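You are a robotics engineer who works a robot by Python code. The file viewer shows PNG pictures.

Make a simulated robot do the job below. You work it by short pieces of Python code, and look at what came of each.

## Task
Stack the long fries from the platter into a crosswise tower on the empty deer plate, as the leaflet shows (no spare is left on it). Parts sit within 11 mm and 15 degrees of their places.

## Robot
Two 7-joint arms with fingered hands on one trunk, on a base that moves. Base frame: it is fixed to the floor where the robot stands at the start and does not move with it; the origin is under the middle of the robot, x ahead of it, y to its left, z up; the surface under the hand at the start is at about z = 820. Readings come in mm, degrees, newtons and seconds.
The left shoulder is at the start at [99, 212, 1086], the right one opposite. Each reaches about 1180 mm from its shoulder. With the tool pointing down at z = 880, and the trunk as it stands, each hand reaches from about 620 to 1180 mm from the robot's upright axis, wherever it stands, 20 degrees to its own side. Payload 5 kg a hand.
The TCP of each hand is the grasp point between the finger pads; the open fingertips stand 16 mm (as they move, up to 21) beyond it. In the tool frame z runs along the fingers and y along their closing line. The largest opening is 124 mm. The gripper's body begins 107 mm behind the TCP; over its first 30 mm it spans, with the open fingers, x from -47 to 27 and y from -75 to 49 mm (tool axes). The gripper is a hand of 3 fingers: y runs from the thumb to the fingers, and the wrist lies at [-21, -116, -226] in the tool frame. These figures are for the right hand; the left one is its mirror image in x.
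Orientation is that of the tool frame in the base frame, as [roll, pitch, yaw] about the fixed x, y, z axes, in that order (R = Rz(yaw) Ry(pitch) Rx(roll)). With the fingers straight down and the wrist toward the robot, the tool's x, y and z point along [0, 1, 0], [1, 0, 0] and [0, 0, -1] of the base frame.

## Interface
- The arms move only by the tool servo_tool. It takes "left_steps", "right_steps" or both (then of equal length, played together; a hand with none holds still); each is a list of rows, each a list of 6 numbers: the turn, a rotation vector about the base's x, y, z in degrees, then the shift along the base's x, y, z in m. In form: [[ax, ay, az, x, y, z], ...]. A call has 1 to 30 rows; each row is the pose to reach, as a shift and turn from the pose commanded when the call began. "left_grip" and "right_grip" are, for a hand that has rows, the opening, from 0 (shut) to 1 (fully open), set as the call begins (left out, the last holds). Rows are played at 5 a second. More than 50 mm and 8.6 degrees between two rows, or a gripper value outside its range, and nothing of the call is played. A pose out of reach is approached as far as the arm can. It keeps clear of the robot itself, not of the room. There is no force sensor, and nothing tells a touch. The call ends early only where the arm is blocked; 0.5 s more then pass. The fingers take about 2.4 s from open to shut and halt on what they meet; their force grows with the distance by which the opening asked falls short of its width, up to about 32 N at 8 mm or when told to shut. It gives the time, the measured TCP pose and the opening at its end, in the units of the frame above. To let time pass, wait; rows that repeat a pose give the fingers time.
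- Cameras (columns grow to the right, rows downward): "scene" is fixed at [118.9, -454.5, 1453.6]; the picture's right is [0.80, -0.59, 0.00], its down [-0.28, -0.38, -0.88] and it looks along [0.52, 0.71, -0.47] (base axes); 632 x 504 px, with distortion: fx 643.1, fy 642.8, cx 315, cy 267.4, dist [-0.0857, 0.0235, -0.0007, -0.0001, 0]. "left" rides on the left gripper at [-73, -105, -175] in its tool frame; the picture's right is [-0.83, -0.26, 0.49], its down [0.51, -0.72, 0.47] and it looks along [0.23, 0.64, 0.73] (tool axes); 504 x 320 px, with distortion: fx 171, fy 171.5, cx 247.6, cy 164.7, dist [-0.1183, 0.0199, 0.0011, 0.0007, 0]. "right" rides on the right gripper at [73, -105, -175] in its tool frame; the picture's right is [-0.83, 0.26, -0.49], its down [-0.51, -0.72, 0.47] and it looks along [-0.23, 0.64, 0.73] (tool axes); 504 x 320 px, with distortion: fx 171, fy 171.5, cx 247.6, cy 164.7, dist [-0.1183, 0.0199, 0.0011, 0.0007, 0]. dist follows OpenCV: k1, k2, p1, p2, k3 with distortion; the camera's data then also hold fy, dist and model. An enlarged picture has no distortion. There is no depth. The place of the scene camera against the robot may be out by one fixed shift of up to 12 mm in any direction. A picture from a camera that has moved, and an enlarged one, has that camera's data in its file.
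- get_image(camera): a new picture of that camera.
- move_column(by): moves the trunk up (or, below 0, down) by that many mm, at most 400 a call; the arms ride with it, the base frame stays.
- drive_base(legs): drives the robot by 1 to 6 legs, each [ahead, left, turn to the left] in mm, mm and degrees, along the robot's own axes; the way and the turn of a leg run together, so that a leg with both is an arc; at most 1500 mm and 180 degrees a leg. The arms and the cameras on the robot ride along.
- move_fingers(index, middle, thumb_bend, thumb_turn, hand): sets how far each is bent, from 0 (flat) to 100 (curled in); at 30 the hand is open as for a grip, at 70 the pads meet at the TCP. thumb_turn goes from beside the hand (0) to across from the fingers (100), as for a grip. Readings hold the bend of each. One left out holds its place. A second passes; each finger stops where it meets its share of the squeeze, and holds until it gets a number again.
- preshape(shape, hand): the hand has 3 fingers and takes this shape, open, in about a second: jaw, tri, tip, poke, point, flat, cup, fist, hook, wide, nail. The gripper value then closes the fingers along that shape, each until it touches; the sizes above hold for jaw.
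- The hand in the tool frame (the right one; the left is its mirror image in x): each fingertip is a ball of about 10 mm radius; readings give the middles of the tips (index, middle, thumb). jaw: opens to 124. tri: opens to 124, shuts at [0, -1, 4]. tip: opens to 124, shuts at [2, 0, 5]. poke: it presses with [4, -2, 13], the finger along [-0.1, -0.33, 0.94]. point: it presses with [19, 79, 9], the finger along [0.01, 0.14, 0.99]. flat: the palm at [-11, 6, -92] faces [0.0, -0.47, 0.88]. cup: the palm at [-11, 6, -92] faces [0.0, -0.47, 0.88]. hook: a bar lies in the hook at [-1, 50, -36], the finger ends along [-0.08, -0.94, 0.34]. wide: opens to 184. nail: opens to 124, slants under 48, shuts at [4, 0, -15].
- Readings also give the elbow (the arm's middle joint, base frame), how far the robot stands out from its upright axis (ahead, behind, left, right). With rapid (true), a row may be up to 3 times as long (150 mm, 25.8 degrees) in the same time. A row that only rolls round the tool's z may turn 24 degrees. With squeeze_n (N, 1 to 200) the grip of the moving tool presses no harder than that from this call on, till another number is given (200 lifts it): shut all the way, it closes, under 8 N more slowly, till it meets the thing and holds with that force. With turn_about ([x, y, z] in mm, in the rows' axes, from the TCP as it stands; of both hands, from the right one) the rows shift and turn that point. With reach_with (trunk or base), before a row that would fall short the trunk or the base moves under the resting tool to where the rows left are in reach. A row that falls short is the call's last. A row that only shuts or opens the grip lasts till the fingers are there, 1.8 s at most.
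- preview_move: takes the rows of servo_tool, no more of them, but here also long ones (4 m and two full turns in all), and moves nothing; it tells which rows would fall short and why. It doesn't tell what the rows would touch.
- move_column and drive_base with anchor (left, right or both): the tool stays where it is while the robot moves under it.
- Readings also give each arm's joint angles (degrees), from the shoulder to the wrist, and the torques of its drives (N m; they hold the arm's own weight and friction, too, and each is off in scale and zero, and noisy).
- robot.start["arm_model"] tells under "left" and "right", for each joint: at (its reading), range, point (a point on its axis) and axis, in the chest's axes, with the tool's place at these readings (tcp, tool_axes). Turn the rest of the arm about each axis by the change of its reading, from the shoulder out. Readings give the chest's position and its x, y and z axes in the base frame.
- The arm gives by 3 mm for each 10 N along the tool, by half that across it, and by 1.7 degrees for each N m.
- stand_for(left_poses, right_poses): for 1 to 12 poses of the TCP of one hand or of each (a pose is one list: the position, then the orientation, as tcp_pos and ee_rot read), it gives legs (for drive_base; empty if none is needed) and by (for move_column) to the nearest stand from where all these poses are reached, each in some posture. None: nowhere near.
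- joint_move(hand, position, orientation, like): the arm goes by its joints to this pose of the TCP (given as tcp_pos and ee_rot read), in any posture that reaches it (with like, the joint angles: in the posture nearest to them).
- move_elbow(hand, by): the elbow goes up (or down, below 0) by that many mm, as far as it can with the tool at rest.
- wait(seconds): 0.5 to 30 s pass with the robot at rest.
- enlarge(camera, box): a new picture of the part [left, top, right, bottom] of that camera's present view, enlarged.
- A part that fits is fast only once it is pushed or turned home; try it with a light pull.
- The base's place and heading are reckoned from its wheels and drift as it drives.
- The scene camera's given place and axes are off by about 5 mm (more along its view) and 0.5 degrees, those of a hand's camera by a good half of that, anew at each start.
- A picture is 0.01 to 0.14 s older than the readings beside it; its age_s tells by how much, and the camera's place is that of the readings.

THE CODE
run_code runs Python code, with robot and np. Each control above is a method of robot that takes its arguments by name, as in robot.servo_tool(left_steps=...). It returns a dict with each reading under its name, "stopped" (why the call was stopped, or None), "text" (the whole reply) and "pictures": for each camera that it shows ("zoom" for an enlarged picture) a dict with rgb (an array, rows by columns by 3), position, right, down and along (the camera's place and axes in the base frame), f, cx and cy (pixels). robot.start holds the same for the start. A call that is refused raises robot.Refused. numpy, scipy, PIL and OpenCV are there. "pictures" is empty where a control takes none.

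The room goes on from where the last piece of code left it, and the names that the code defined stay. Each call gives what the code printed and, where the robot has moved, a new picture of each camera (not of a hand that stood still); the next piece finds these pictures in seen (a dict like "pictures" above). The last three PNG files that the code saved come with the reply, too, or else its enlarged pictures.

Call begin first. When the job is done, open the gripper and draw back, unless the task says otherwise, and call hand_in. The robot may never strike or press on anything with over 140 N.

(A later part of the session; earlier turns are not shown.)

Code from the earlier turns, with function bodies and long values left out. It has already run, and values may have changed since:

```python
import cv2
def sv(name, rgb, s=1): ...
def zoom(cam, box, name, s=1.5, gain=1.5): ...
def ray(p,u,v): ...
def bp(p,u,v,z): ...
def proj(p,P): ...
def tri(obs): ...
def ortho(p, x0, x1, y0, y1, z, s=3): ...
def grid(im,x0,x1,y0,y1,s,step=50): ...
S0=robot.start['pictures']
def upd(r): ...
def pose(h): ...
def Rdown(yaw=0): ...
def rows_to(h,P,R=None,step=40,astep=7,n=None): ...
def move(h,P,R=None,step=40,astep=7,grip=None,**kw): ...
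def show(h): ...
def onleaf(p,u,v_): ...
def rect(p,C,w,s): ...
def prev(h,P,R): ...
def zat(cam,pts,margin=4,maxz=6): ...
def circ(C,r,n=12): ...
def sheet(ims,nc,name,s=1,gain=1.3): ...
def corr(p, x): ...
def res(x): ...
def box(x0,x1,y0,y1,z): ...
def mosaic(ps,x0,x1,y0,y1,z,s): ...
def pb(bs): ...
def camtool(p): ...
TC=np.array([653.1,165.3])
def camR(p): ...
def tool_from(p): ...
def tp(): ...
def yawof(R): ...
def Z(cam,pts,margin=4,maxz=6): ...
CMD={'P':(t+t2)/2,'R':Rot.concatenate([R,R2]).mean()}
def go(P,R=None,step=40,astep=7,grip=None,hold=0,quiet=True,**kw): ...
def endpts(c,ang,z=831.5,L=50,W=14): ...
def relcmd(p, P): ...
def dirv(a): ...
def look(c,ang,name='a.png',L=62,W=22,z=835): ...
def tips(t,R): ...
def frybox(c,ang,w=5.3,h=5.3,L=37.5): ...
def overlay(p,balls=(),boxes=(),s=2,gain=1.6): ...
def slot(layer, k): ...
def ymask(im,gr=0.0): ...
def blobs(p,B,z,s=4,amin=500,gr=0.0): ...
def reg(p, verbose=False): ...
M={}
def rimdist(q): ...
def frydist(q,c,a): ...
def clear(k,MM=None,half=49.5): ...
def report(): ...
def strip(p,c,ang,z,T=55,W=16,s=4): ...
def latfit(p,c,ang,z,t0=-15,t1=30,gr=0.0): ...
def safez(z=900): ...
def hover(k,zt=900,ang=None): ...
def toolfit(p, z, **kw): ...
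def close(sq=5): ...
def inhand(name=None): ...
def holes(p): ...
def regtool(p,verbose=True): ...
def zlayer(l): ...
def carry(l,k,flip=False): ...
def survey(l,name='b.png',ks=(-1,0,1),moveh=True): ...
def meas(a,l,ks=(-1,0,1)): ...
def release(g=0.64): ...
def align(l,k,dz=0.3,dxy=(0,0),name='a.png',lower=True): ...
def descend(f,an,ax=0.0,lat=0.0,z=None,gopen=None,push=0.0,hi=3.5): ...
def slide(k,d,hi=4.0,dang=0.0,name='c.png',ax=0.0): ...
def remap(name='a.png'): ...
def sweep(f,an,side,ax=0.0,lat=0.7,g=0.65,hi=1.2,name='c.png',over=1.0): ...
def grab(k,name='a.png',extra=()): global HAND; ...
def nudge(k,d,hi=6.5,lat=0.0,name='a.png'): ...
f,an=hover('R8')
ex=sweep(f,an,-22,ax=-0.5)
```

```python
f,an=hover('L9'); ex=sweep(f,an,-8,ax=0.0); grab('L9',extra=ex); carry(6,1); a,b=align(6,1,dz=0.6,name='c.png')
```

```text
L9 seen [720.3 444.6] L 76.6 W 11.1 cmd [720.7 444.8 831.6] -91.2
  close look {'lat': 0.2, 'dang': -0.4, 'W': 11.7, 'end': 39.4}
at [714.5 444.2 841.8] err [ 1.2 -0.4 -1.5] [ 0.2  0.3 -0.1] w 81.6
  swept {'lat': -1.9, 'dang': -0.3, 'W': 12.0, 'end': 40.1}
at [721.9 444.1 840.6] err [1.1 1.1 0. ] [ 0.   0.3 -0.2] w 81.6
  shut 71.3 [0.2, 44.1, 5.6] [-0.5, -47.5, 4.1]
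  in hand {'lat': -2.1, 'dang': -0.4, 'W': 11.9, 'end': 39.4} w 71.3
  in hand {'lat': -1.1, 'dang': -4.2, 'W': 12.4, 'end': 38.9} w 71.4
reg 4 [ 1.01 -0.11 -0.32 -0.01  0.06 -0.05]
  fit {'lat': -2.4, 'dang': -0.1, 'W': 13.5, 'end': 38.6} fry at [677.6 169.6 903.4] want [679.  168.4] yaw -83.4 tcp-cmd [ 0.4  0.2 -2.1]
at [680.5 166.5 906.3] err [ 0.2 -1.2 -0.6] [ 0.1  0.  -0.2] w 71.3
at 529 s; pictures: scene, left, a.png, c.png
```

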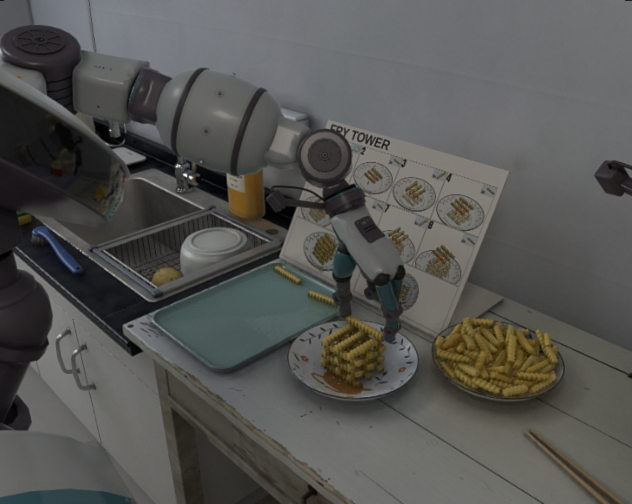

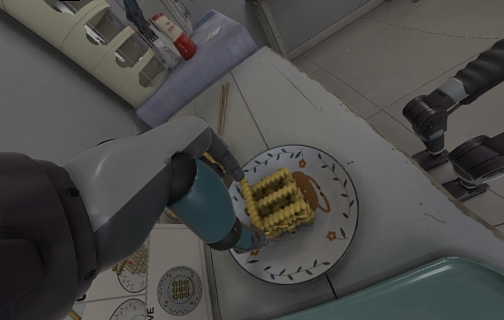

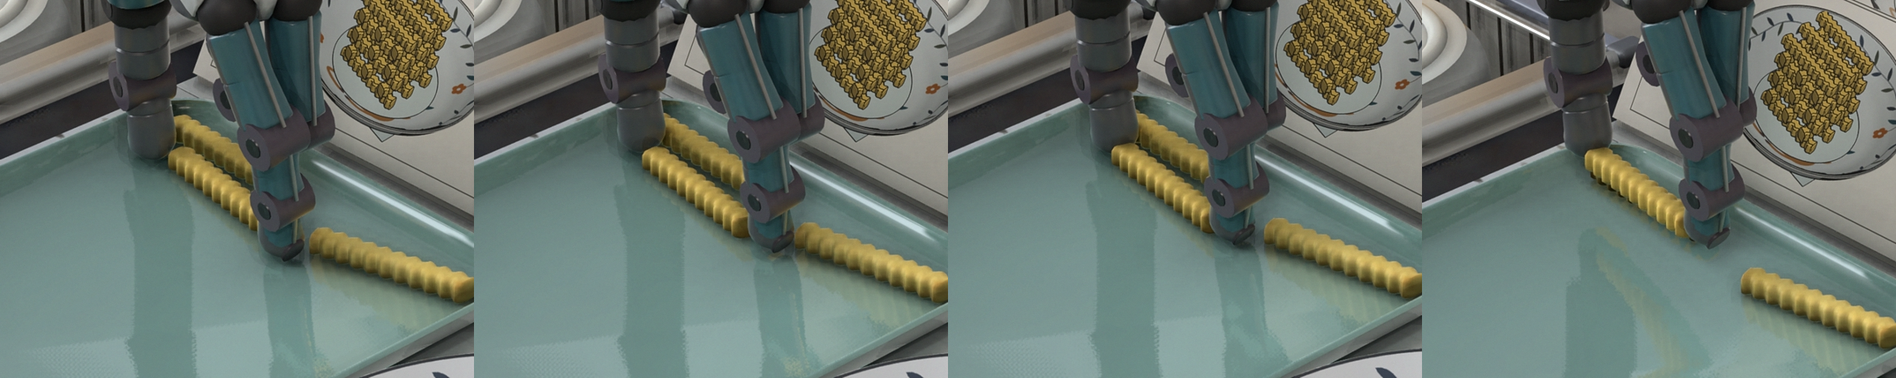

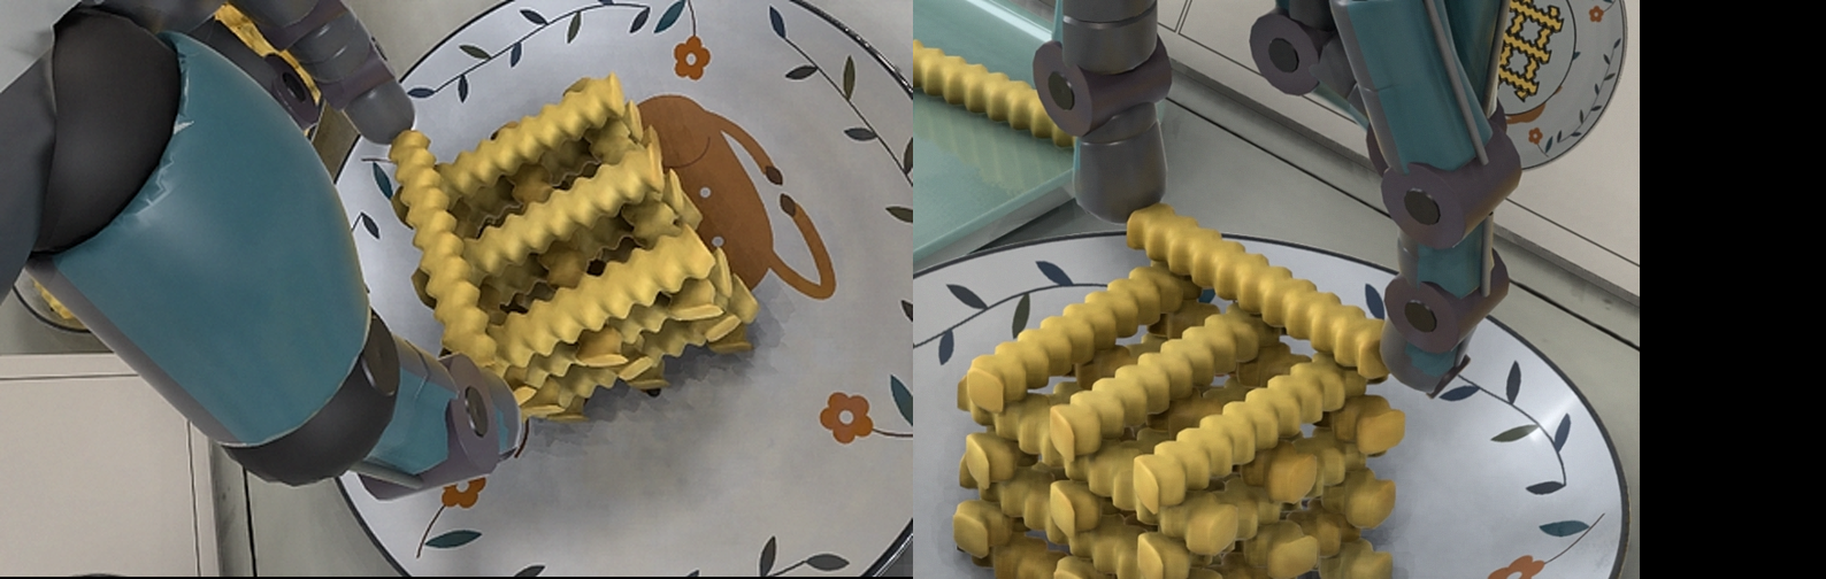

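```python
go(CMD['P']+[0,0,-0.6]); release(0.65); sa_,sb_=survey(6,name='b.png')
nudge('L10',+13,hi=7.0,lat=0.3)
f,an=hover('L10'); M['L10']=[f[:2],an]; print(clear('L10'))
```

```text
L10 seen [742.3 468.5] L 77.0 W 11.1 cmd [741.2 468.4 830.9] -86.7
  close look {'lat': 0.0, 'dang': -0.4, 'W': 11.8, 'end': 36.1}
at [742.1 468.1 847.6] err [0.5 0.7 0.4] [0.2 0.2 0.2] w 78.5
L10 seen [742.2 457.2] L 76.7 W 11.0 cmd [742.9 456.8 831.5] -86.8
[(6.3, 'rim'), (10.1, 'R9')]
at 546 s; pictures: scene, left, b.png, a.png
```

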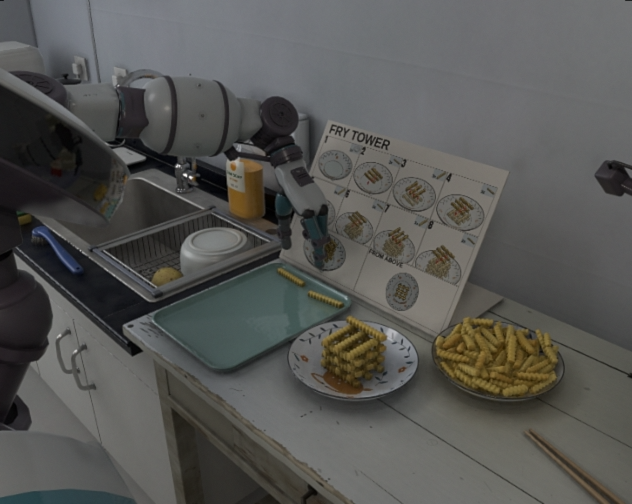

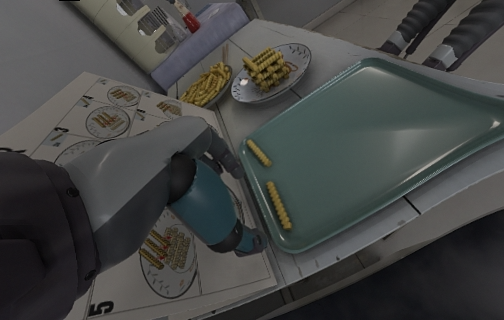

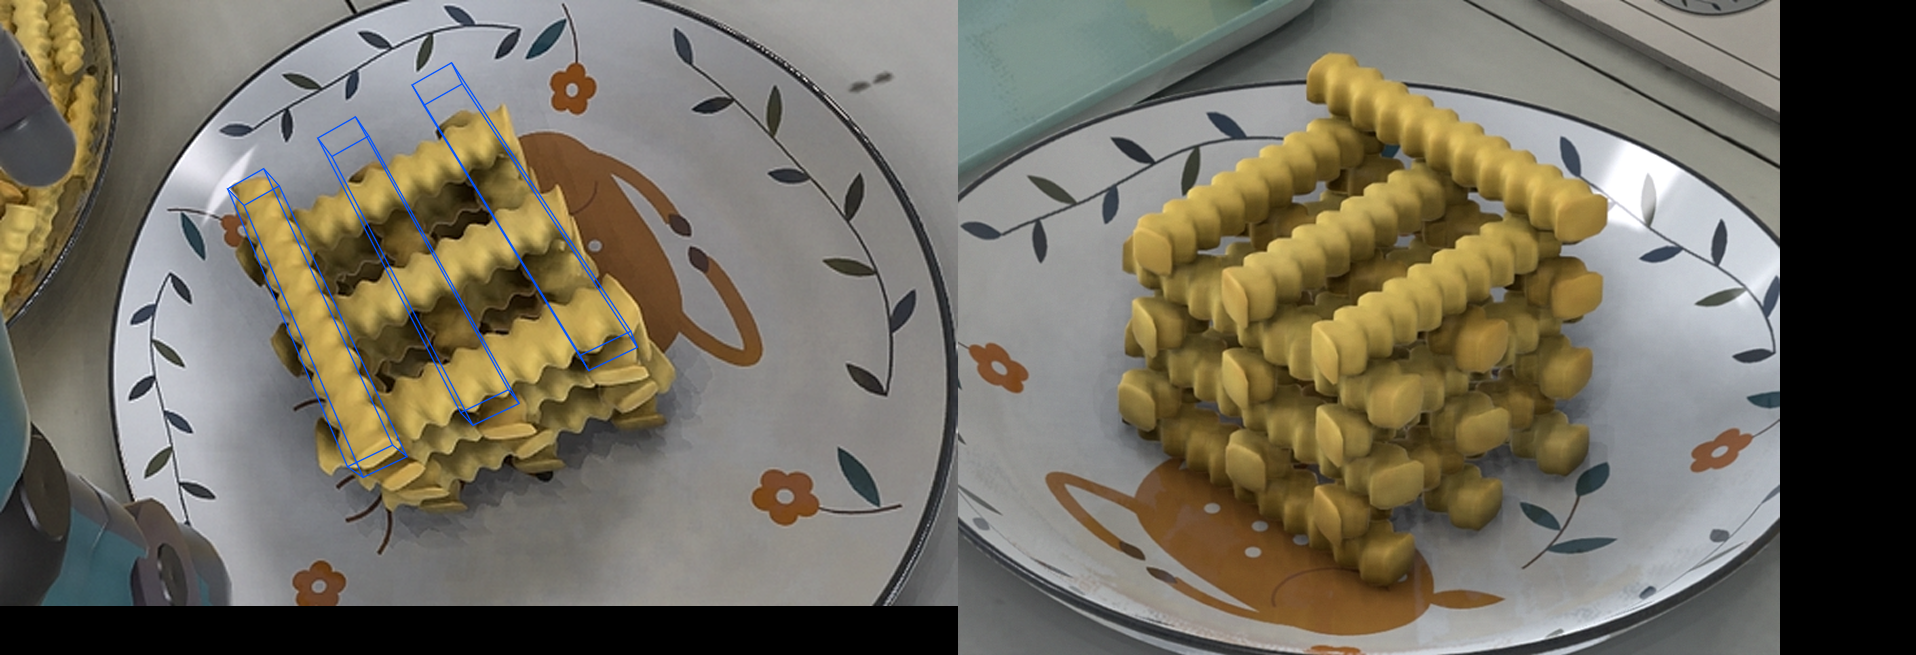

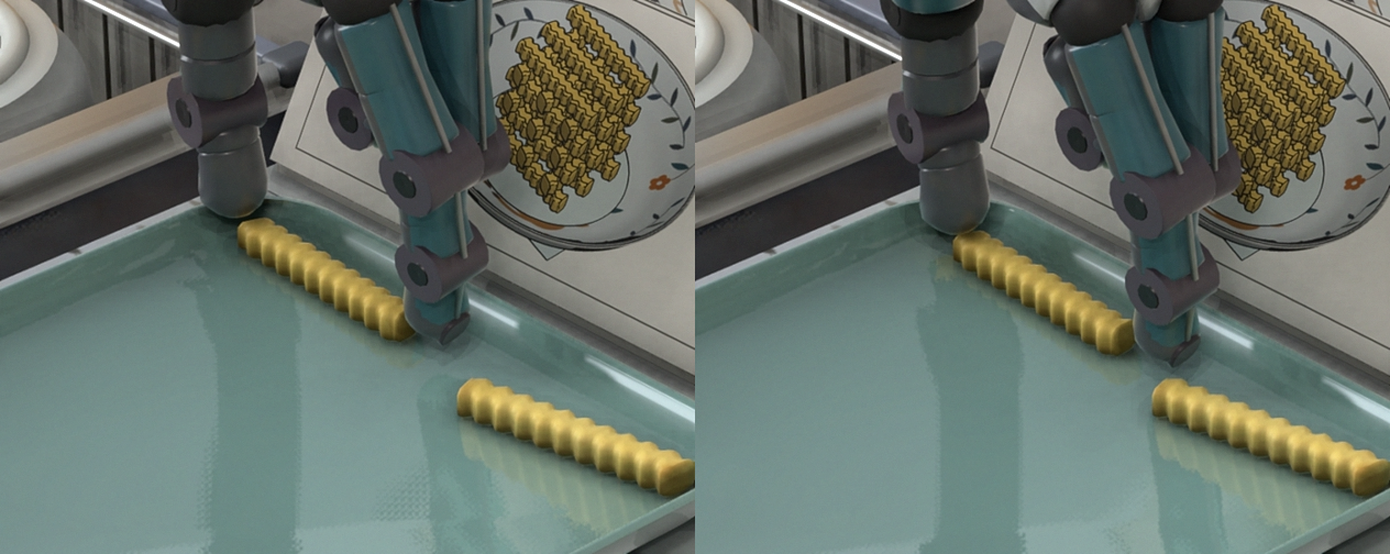

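```python
descend(f,an,lat=0.5); grab('L10'); carry(6,0); a,b=align(6,0,dz=0.5,name='c.png')
```

```text
close look {'lat': -1.1, 'dang': 0.2, 'W': 11.8, 'end': 38.1}
at [743.  457.4 840.6] err [1.5 1.  0.4] [ 0.1  0.2 -0. ] w 77.1
  shut 69.8 [0.0, 46.5, 4.5] [-0.6, -44.9, 2.6]
  in hand {'lat': -1.5, 'dang': -0.2, 'W': 11.8, 'end': 40.6} w 69.8
  in hand {'lat': -1.7, 'dang': -0.3, 'W': 11.5, 'end': 39.9} w 69.3
reg 5 [-0.53  0.14  0.93  0.02 -0.03  0.02]
  fit {'lat': -0.5, 'dang': -1.9, 'W': 16.2, 'end': 39.9} fry at [651.6 164.1 904. ] want [653.1 165.3] yaw -83.4 tcp-cmd [ 0.  -0.3 -1.5]
at [654.7 165.7 905.6] err [ 0.8 -0.1 -1.2] [ 0.2  0.3 -0.1] w 69.3
at 560 s; pictures: scene, left, a.png, c.png
```

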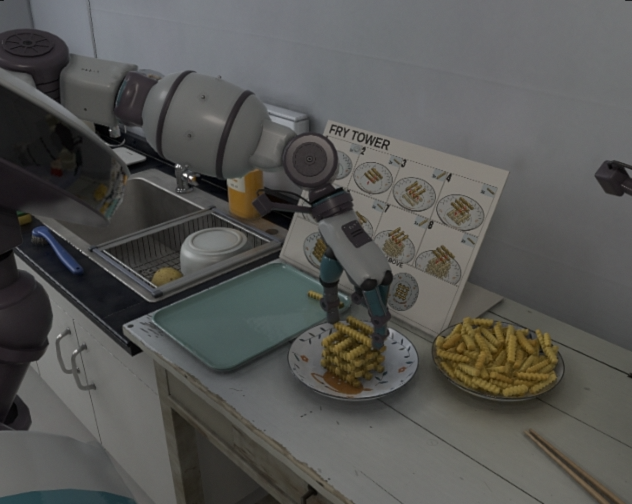

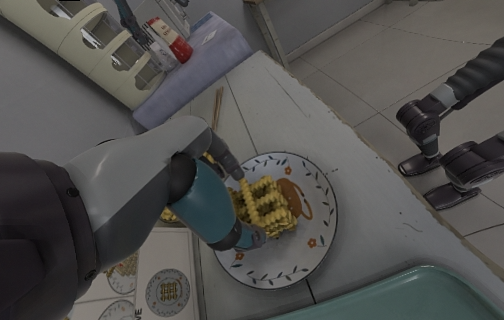

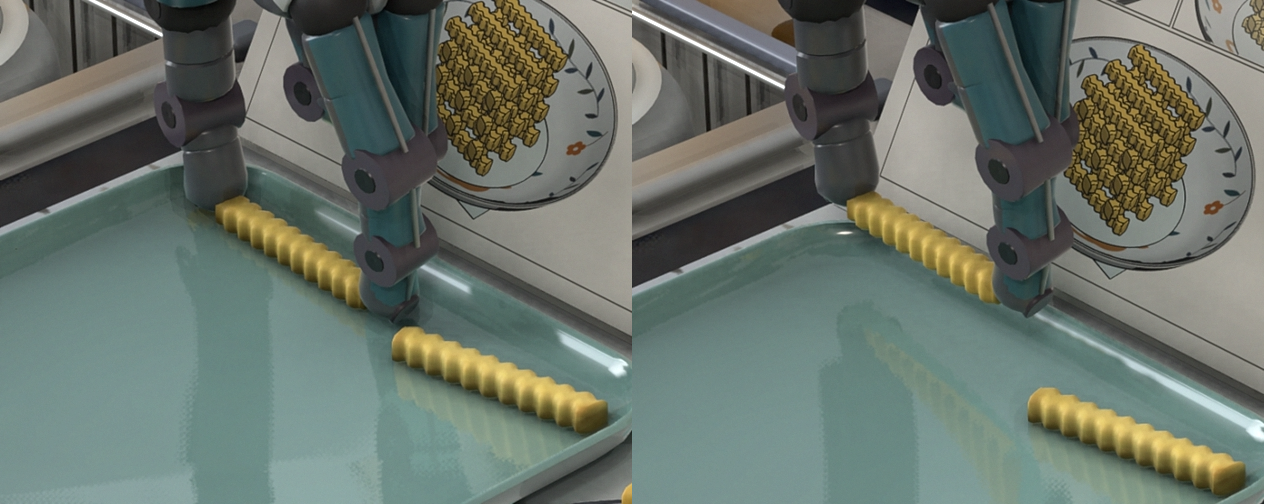

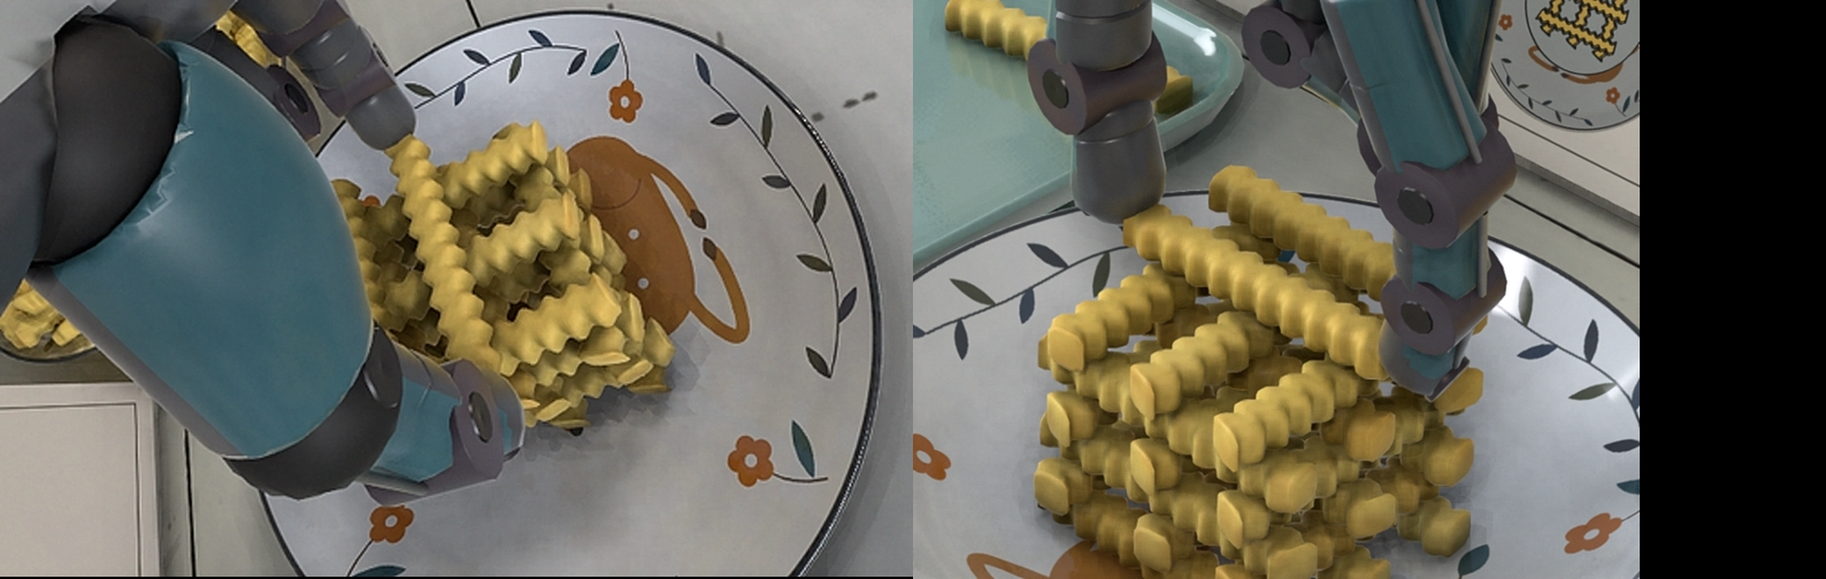

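```python
release(0.65); sa_,sb_=survey(6,name='b.png')
nudge('R9',-23,hi=7.0,lat=0.3)
f,an=hover('R9'); M['R9']=[f[:2],an]; print(clear('R9'))
```

```text
R9 seen [746.4 352.4] L 76.9 W 10.5 cmd [745.5 352.3 831.3] -73.8
  close look {'lat': -1.3, 'dang': -0.2, 'W': 10.9, 'end': 40.1}
at [744.6 353.7 847.6] err [1.8 1.1 0.9] [-0.1  0.2  0.1] w 77.5
R9 seen [740.2 368.7] L 76.8 W 10.5 cmd [740.8 366.6 833. ] -74.2
[(33.2, 'rim'), (0.9, 'rim')]
at 577 s; pictures: scene, left, b.png, a.png
```

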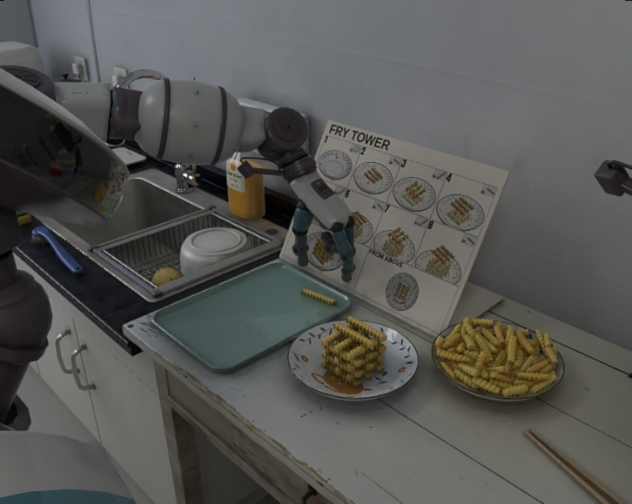

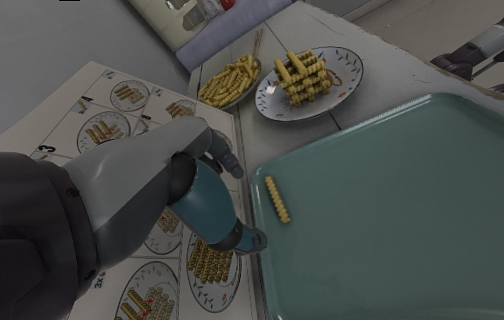

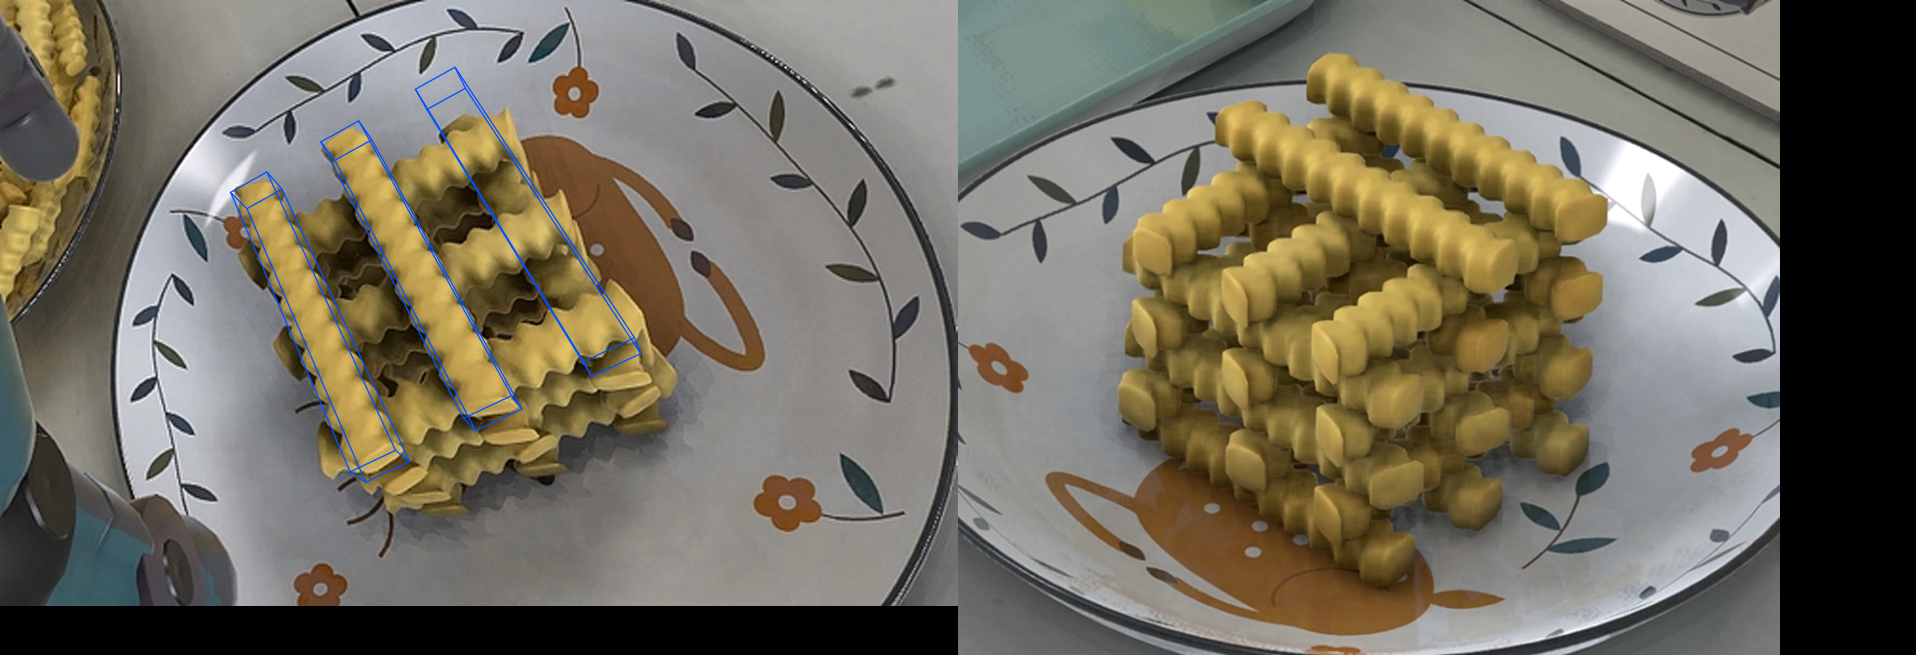

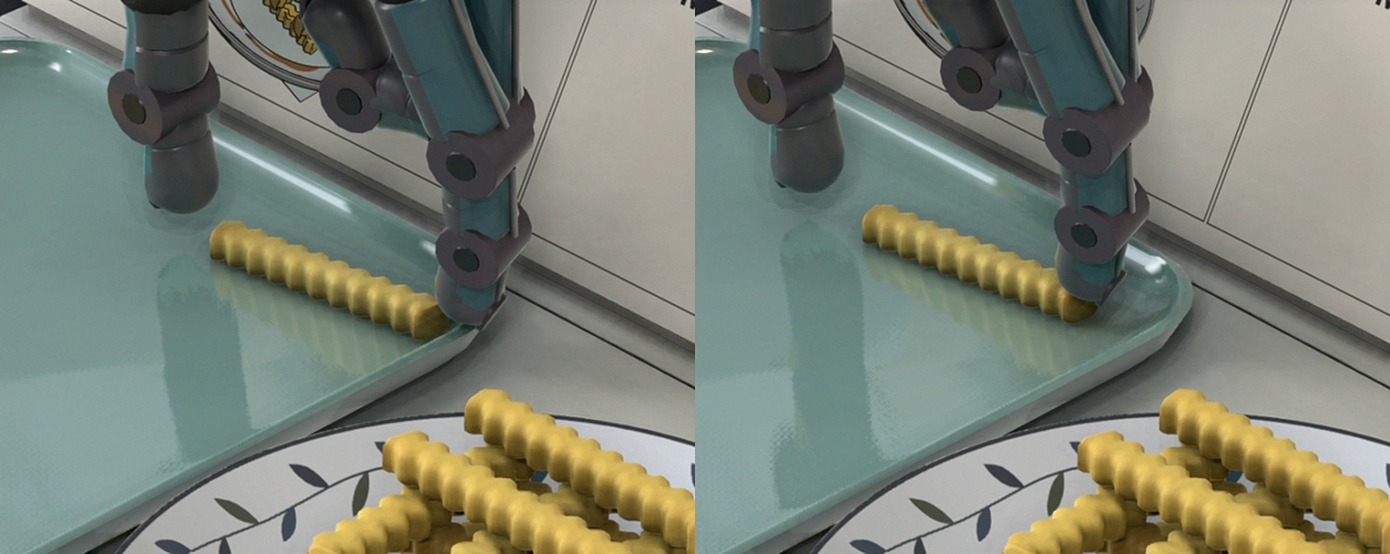

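```python
descend(f,an,lat=0.5,ax=-1,push=-7,hi=3.0); grab('R9'); carry(6,-1); a,b=align(6,-1,dz=0.6,name='c.png')
```

```text
close look {'lat': -0.9, 'dang': -0.2, 'W': 10.9, 'end': 38.6}
  pushed {'lat': -1.0, 'dang': 0.8, 'W': 11.1, 'end': 41.9}
at [738.4 375.4 840.6] err [ 0.2  0.3 -0.1] [0.  0.3 0. ] w 78.1
  shut 70.3 [-0.5, 45.2, 4.6] [0.0, -46.1, 4.0]
  in hand {'lat': -0.4, 'dang': 0.8, 'W': 11.0, 'end': 39.9} w 70.3
  in hand {'lat': -0.6, 'dang': 1.2, 'W': 10.9, 'end': 39.4} w 70.0
reg 5 [ 0.27  0.6   0.77 -0.04  0.04  0.01]
  fit {'lat': -0.7, 'dang': 0.1, 'W': 15.8, 'end': 39.6} fry at [627.  162.7 905.1] want [627.2 162.2] yaw -82.4 tcp-cmd [0.1 0.9 1.1]
at [627.5 160.8 904.6] err [0.9 2.  0.2] [0.  0.5 0.4] w 69.2
at 592 s; pictures: scene, left, a.png, c.png
```

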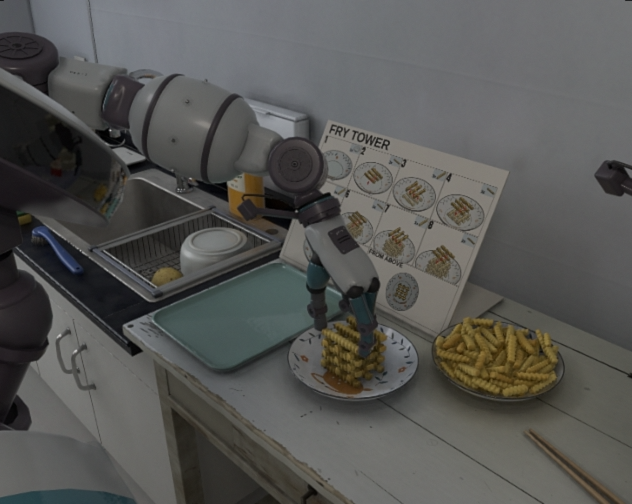

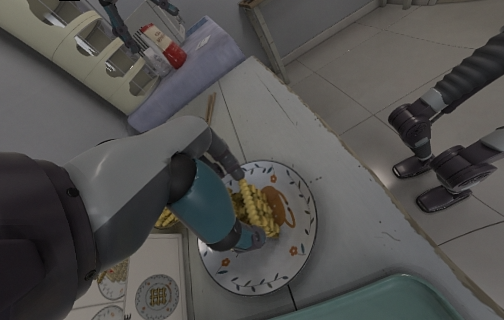

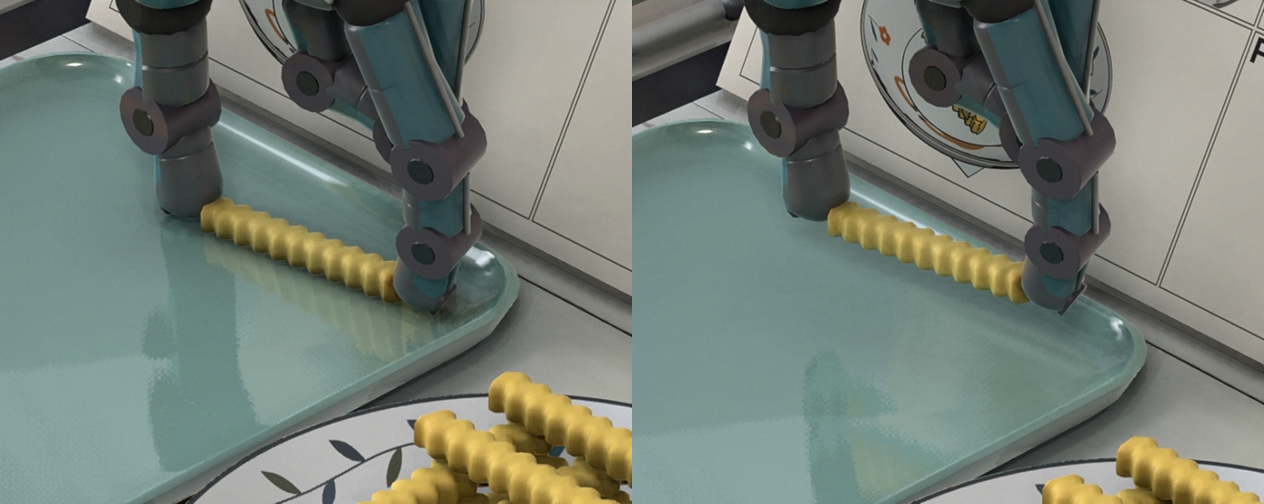

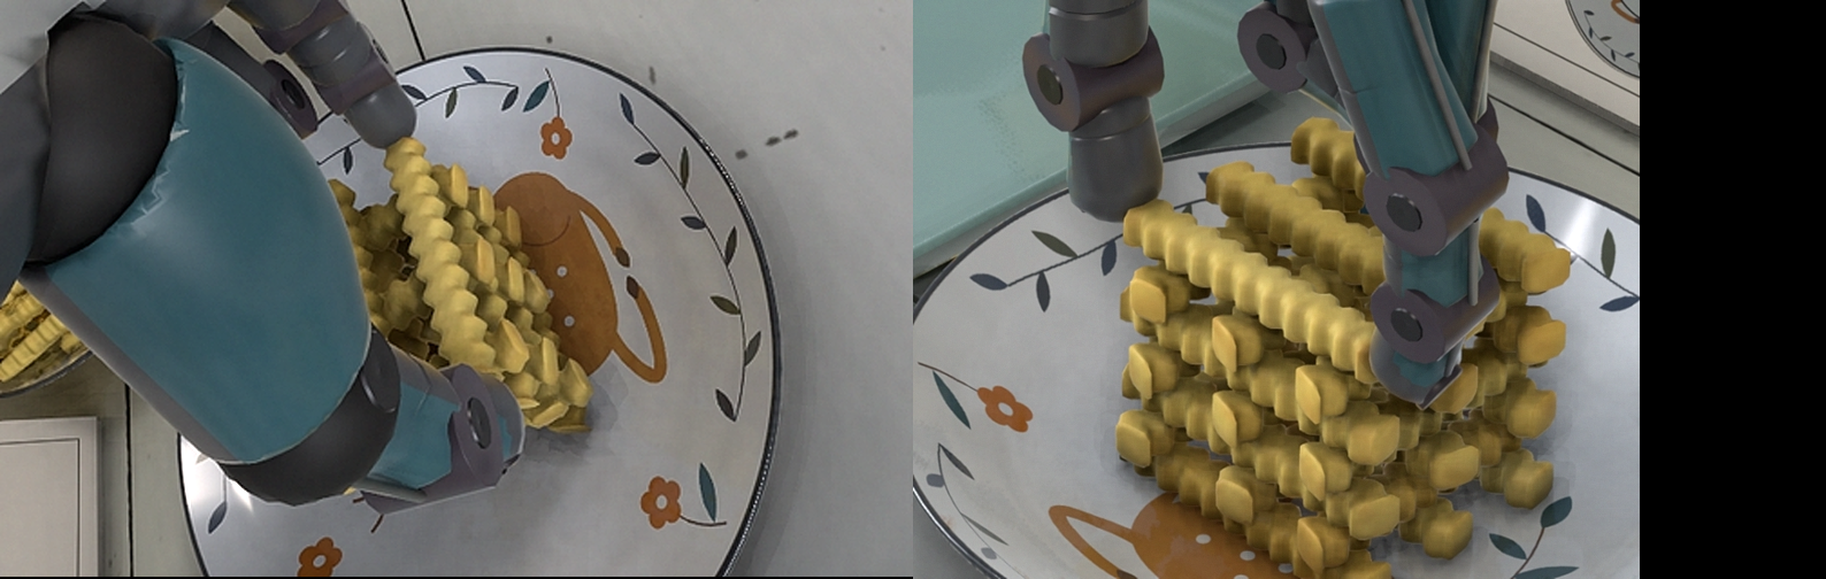

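```python
release(0.65); sa_,sb_=survey(6,name='b.png')
go([CMD['P'][0],CMD['P'][1],1020],step=30)
go([700,330,1060],-40); go([600,440,1100],-5,grip=1.0)
upd(robot.wait(seconds=8)); show('left')
pts=np.vstack([circ([*TC,830],55),circ([*TC,905],55)])
bF=reg(Z('scene',pts),True)
# mark the planned end-face centres of every fry on the two faces toward the camera
im=overlay(bF,[],[],1.8,1.5)
for l in range(7):
    for k in(-1,0,1):
        c,ang=slot(l,k); e=c+(37.5 if l%2==0 else -37.5)*dirv(ang); e[2]=zlayer(l)
        u,v_=(proj(bF,e)[0]+.5)*1.8; cv2.drawMarker(im,(int(u),int(v_)),(0,0,255),cv2.MARKER_CROSS,12,2)
sv('a.png',im)
g=robot.get_image(camera='scene')['pictures']['scene']
sheet([S0['scene']['rgb'],g['rgb']],2,'c.png',1.3,1.3)
```

```text
left [600.9, 439.6, 1099.1] [-179.8, 0.2, 84.9] w 108.8 j [26.3, 95.4, 35.1, 120.5, 90.6, -77.2, 29.9] el [133.2, 687.2, 1166.3] t 609.3
reg 7 [-0.11 -0.08  0.38 -0.    0.   -0.  ]
at 612 s; pictures: scene, left, b.png, a.png, c.png
```

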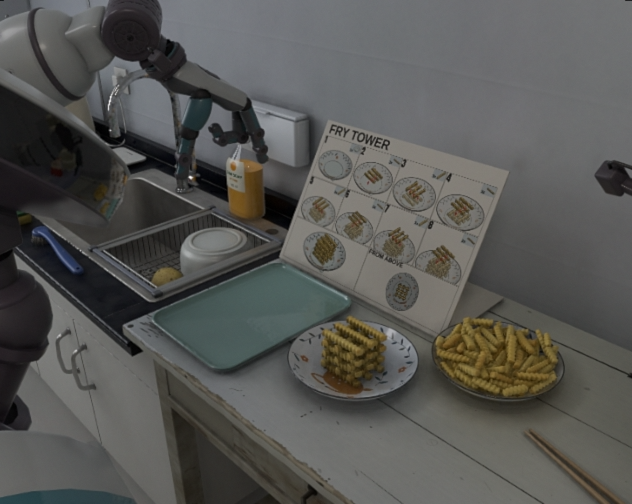

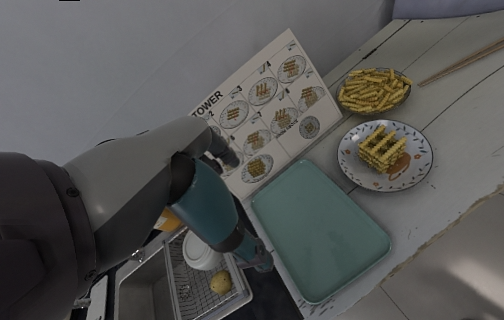

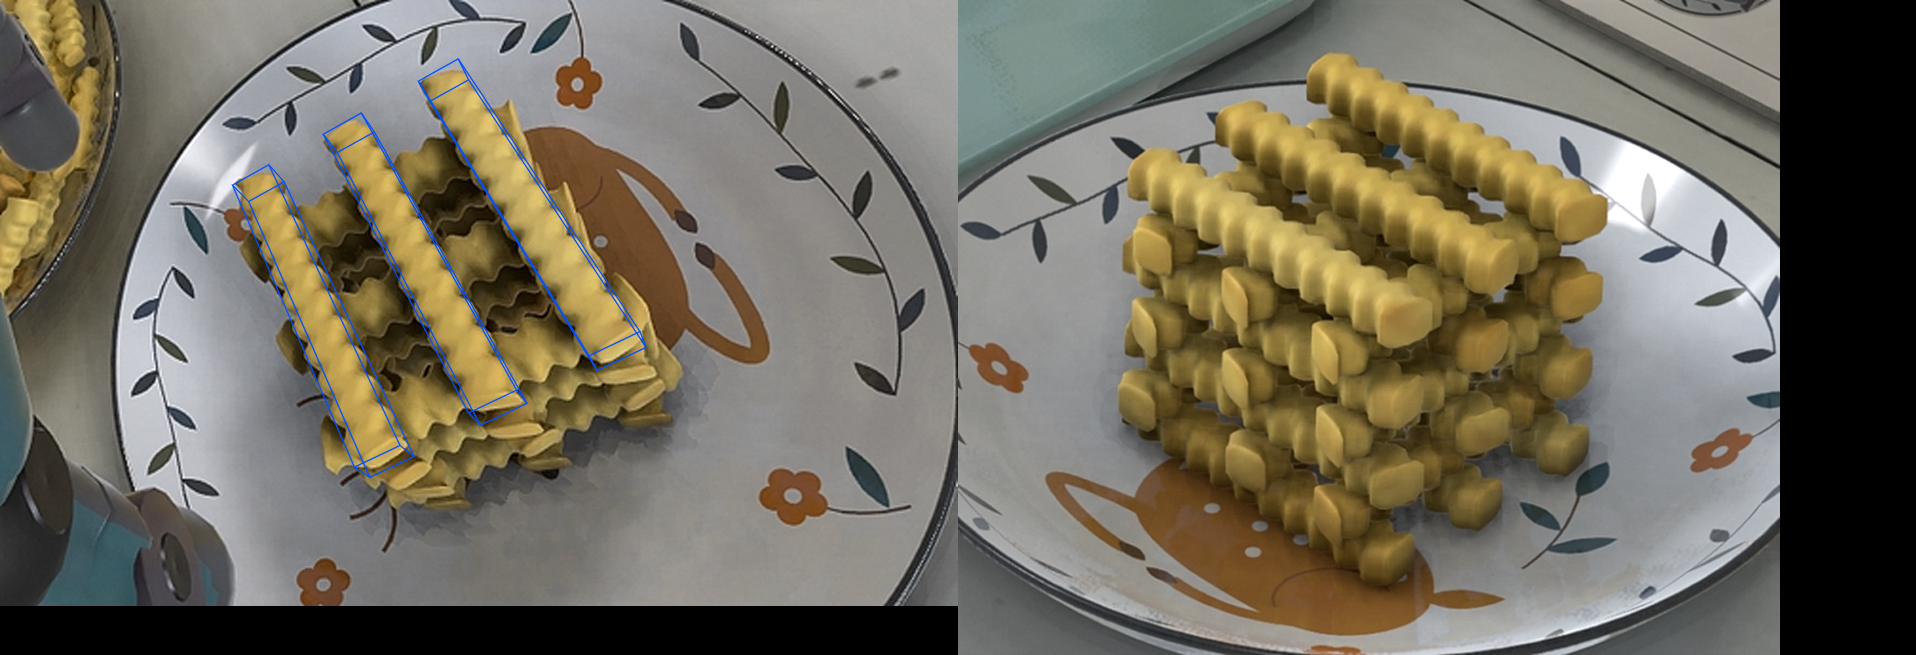

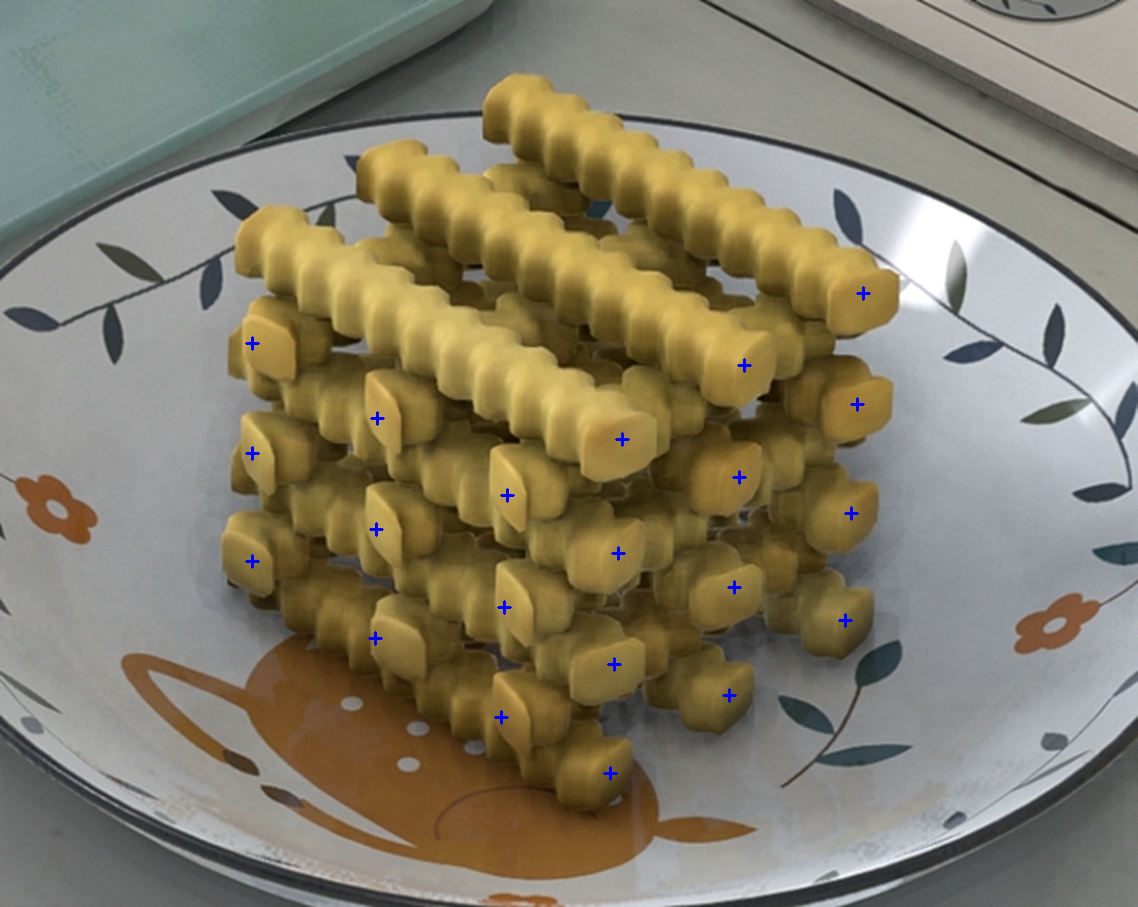

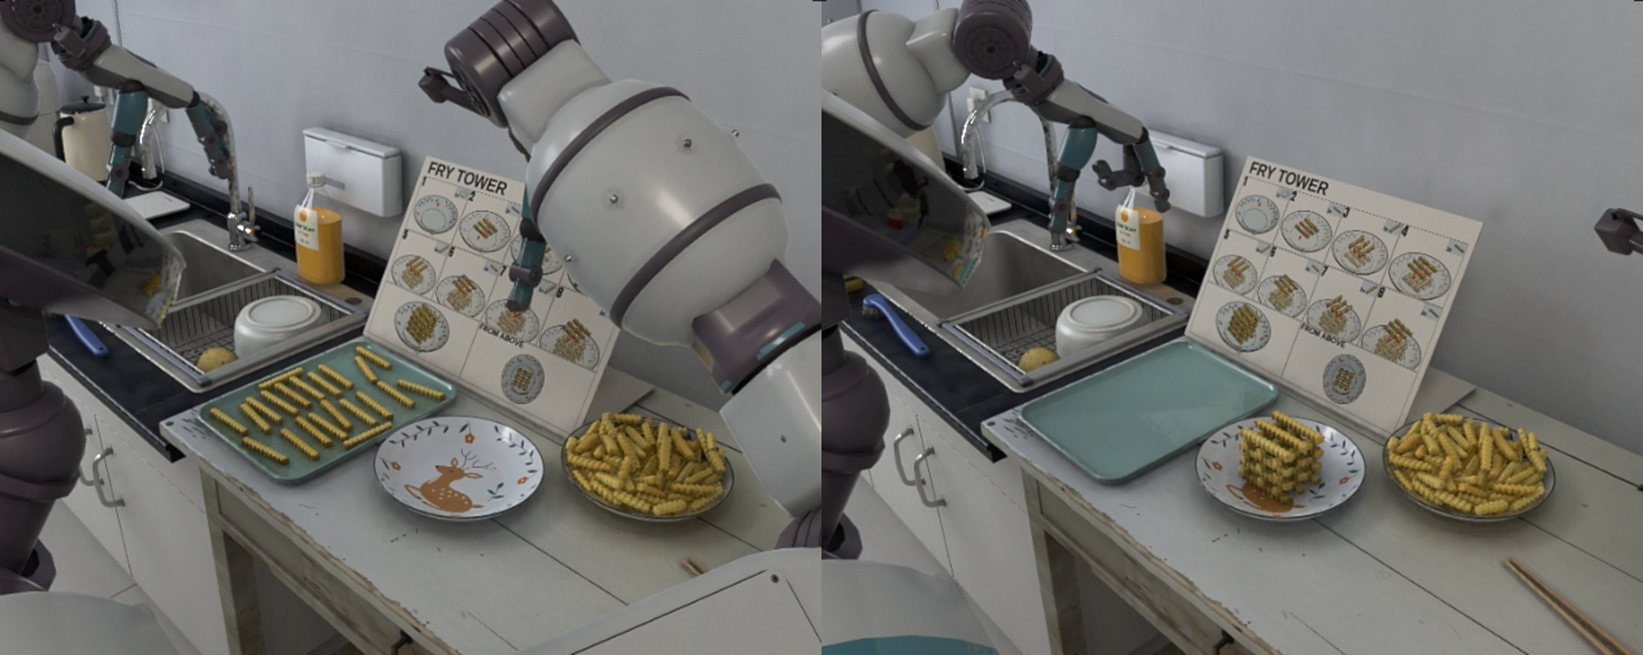

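Request:
hand_in()

```text
Handed in.
```

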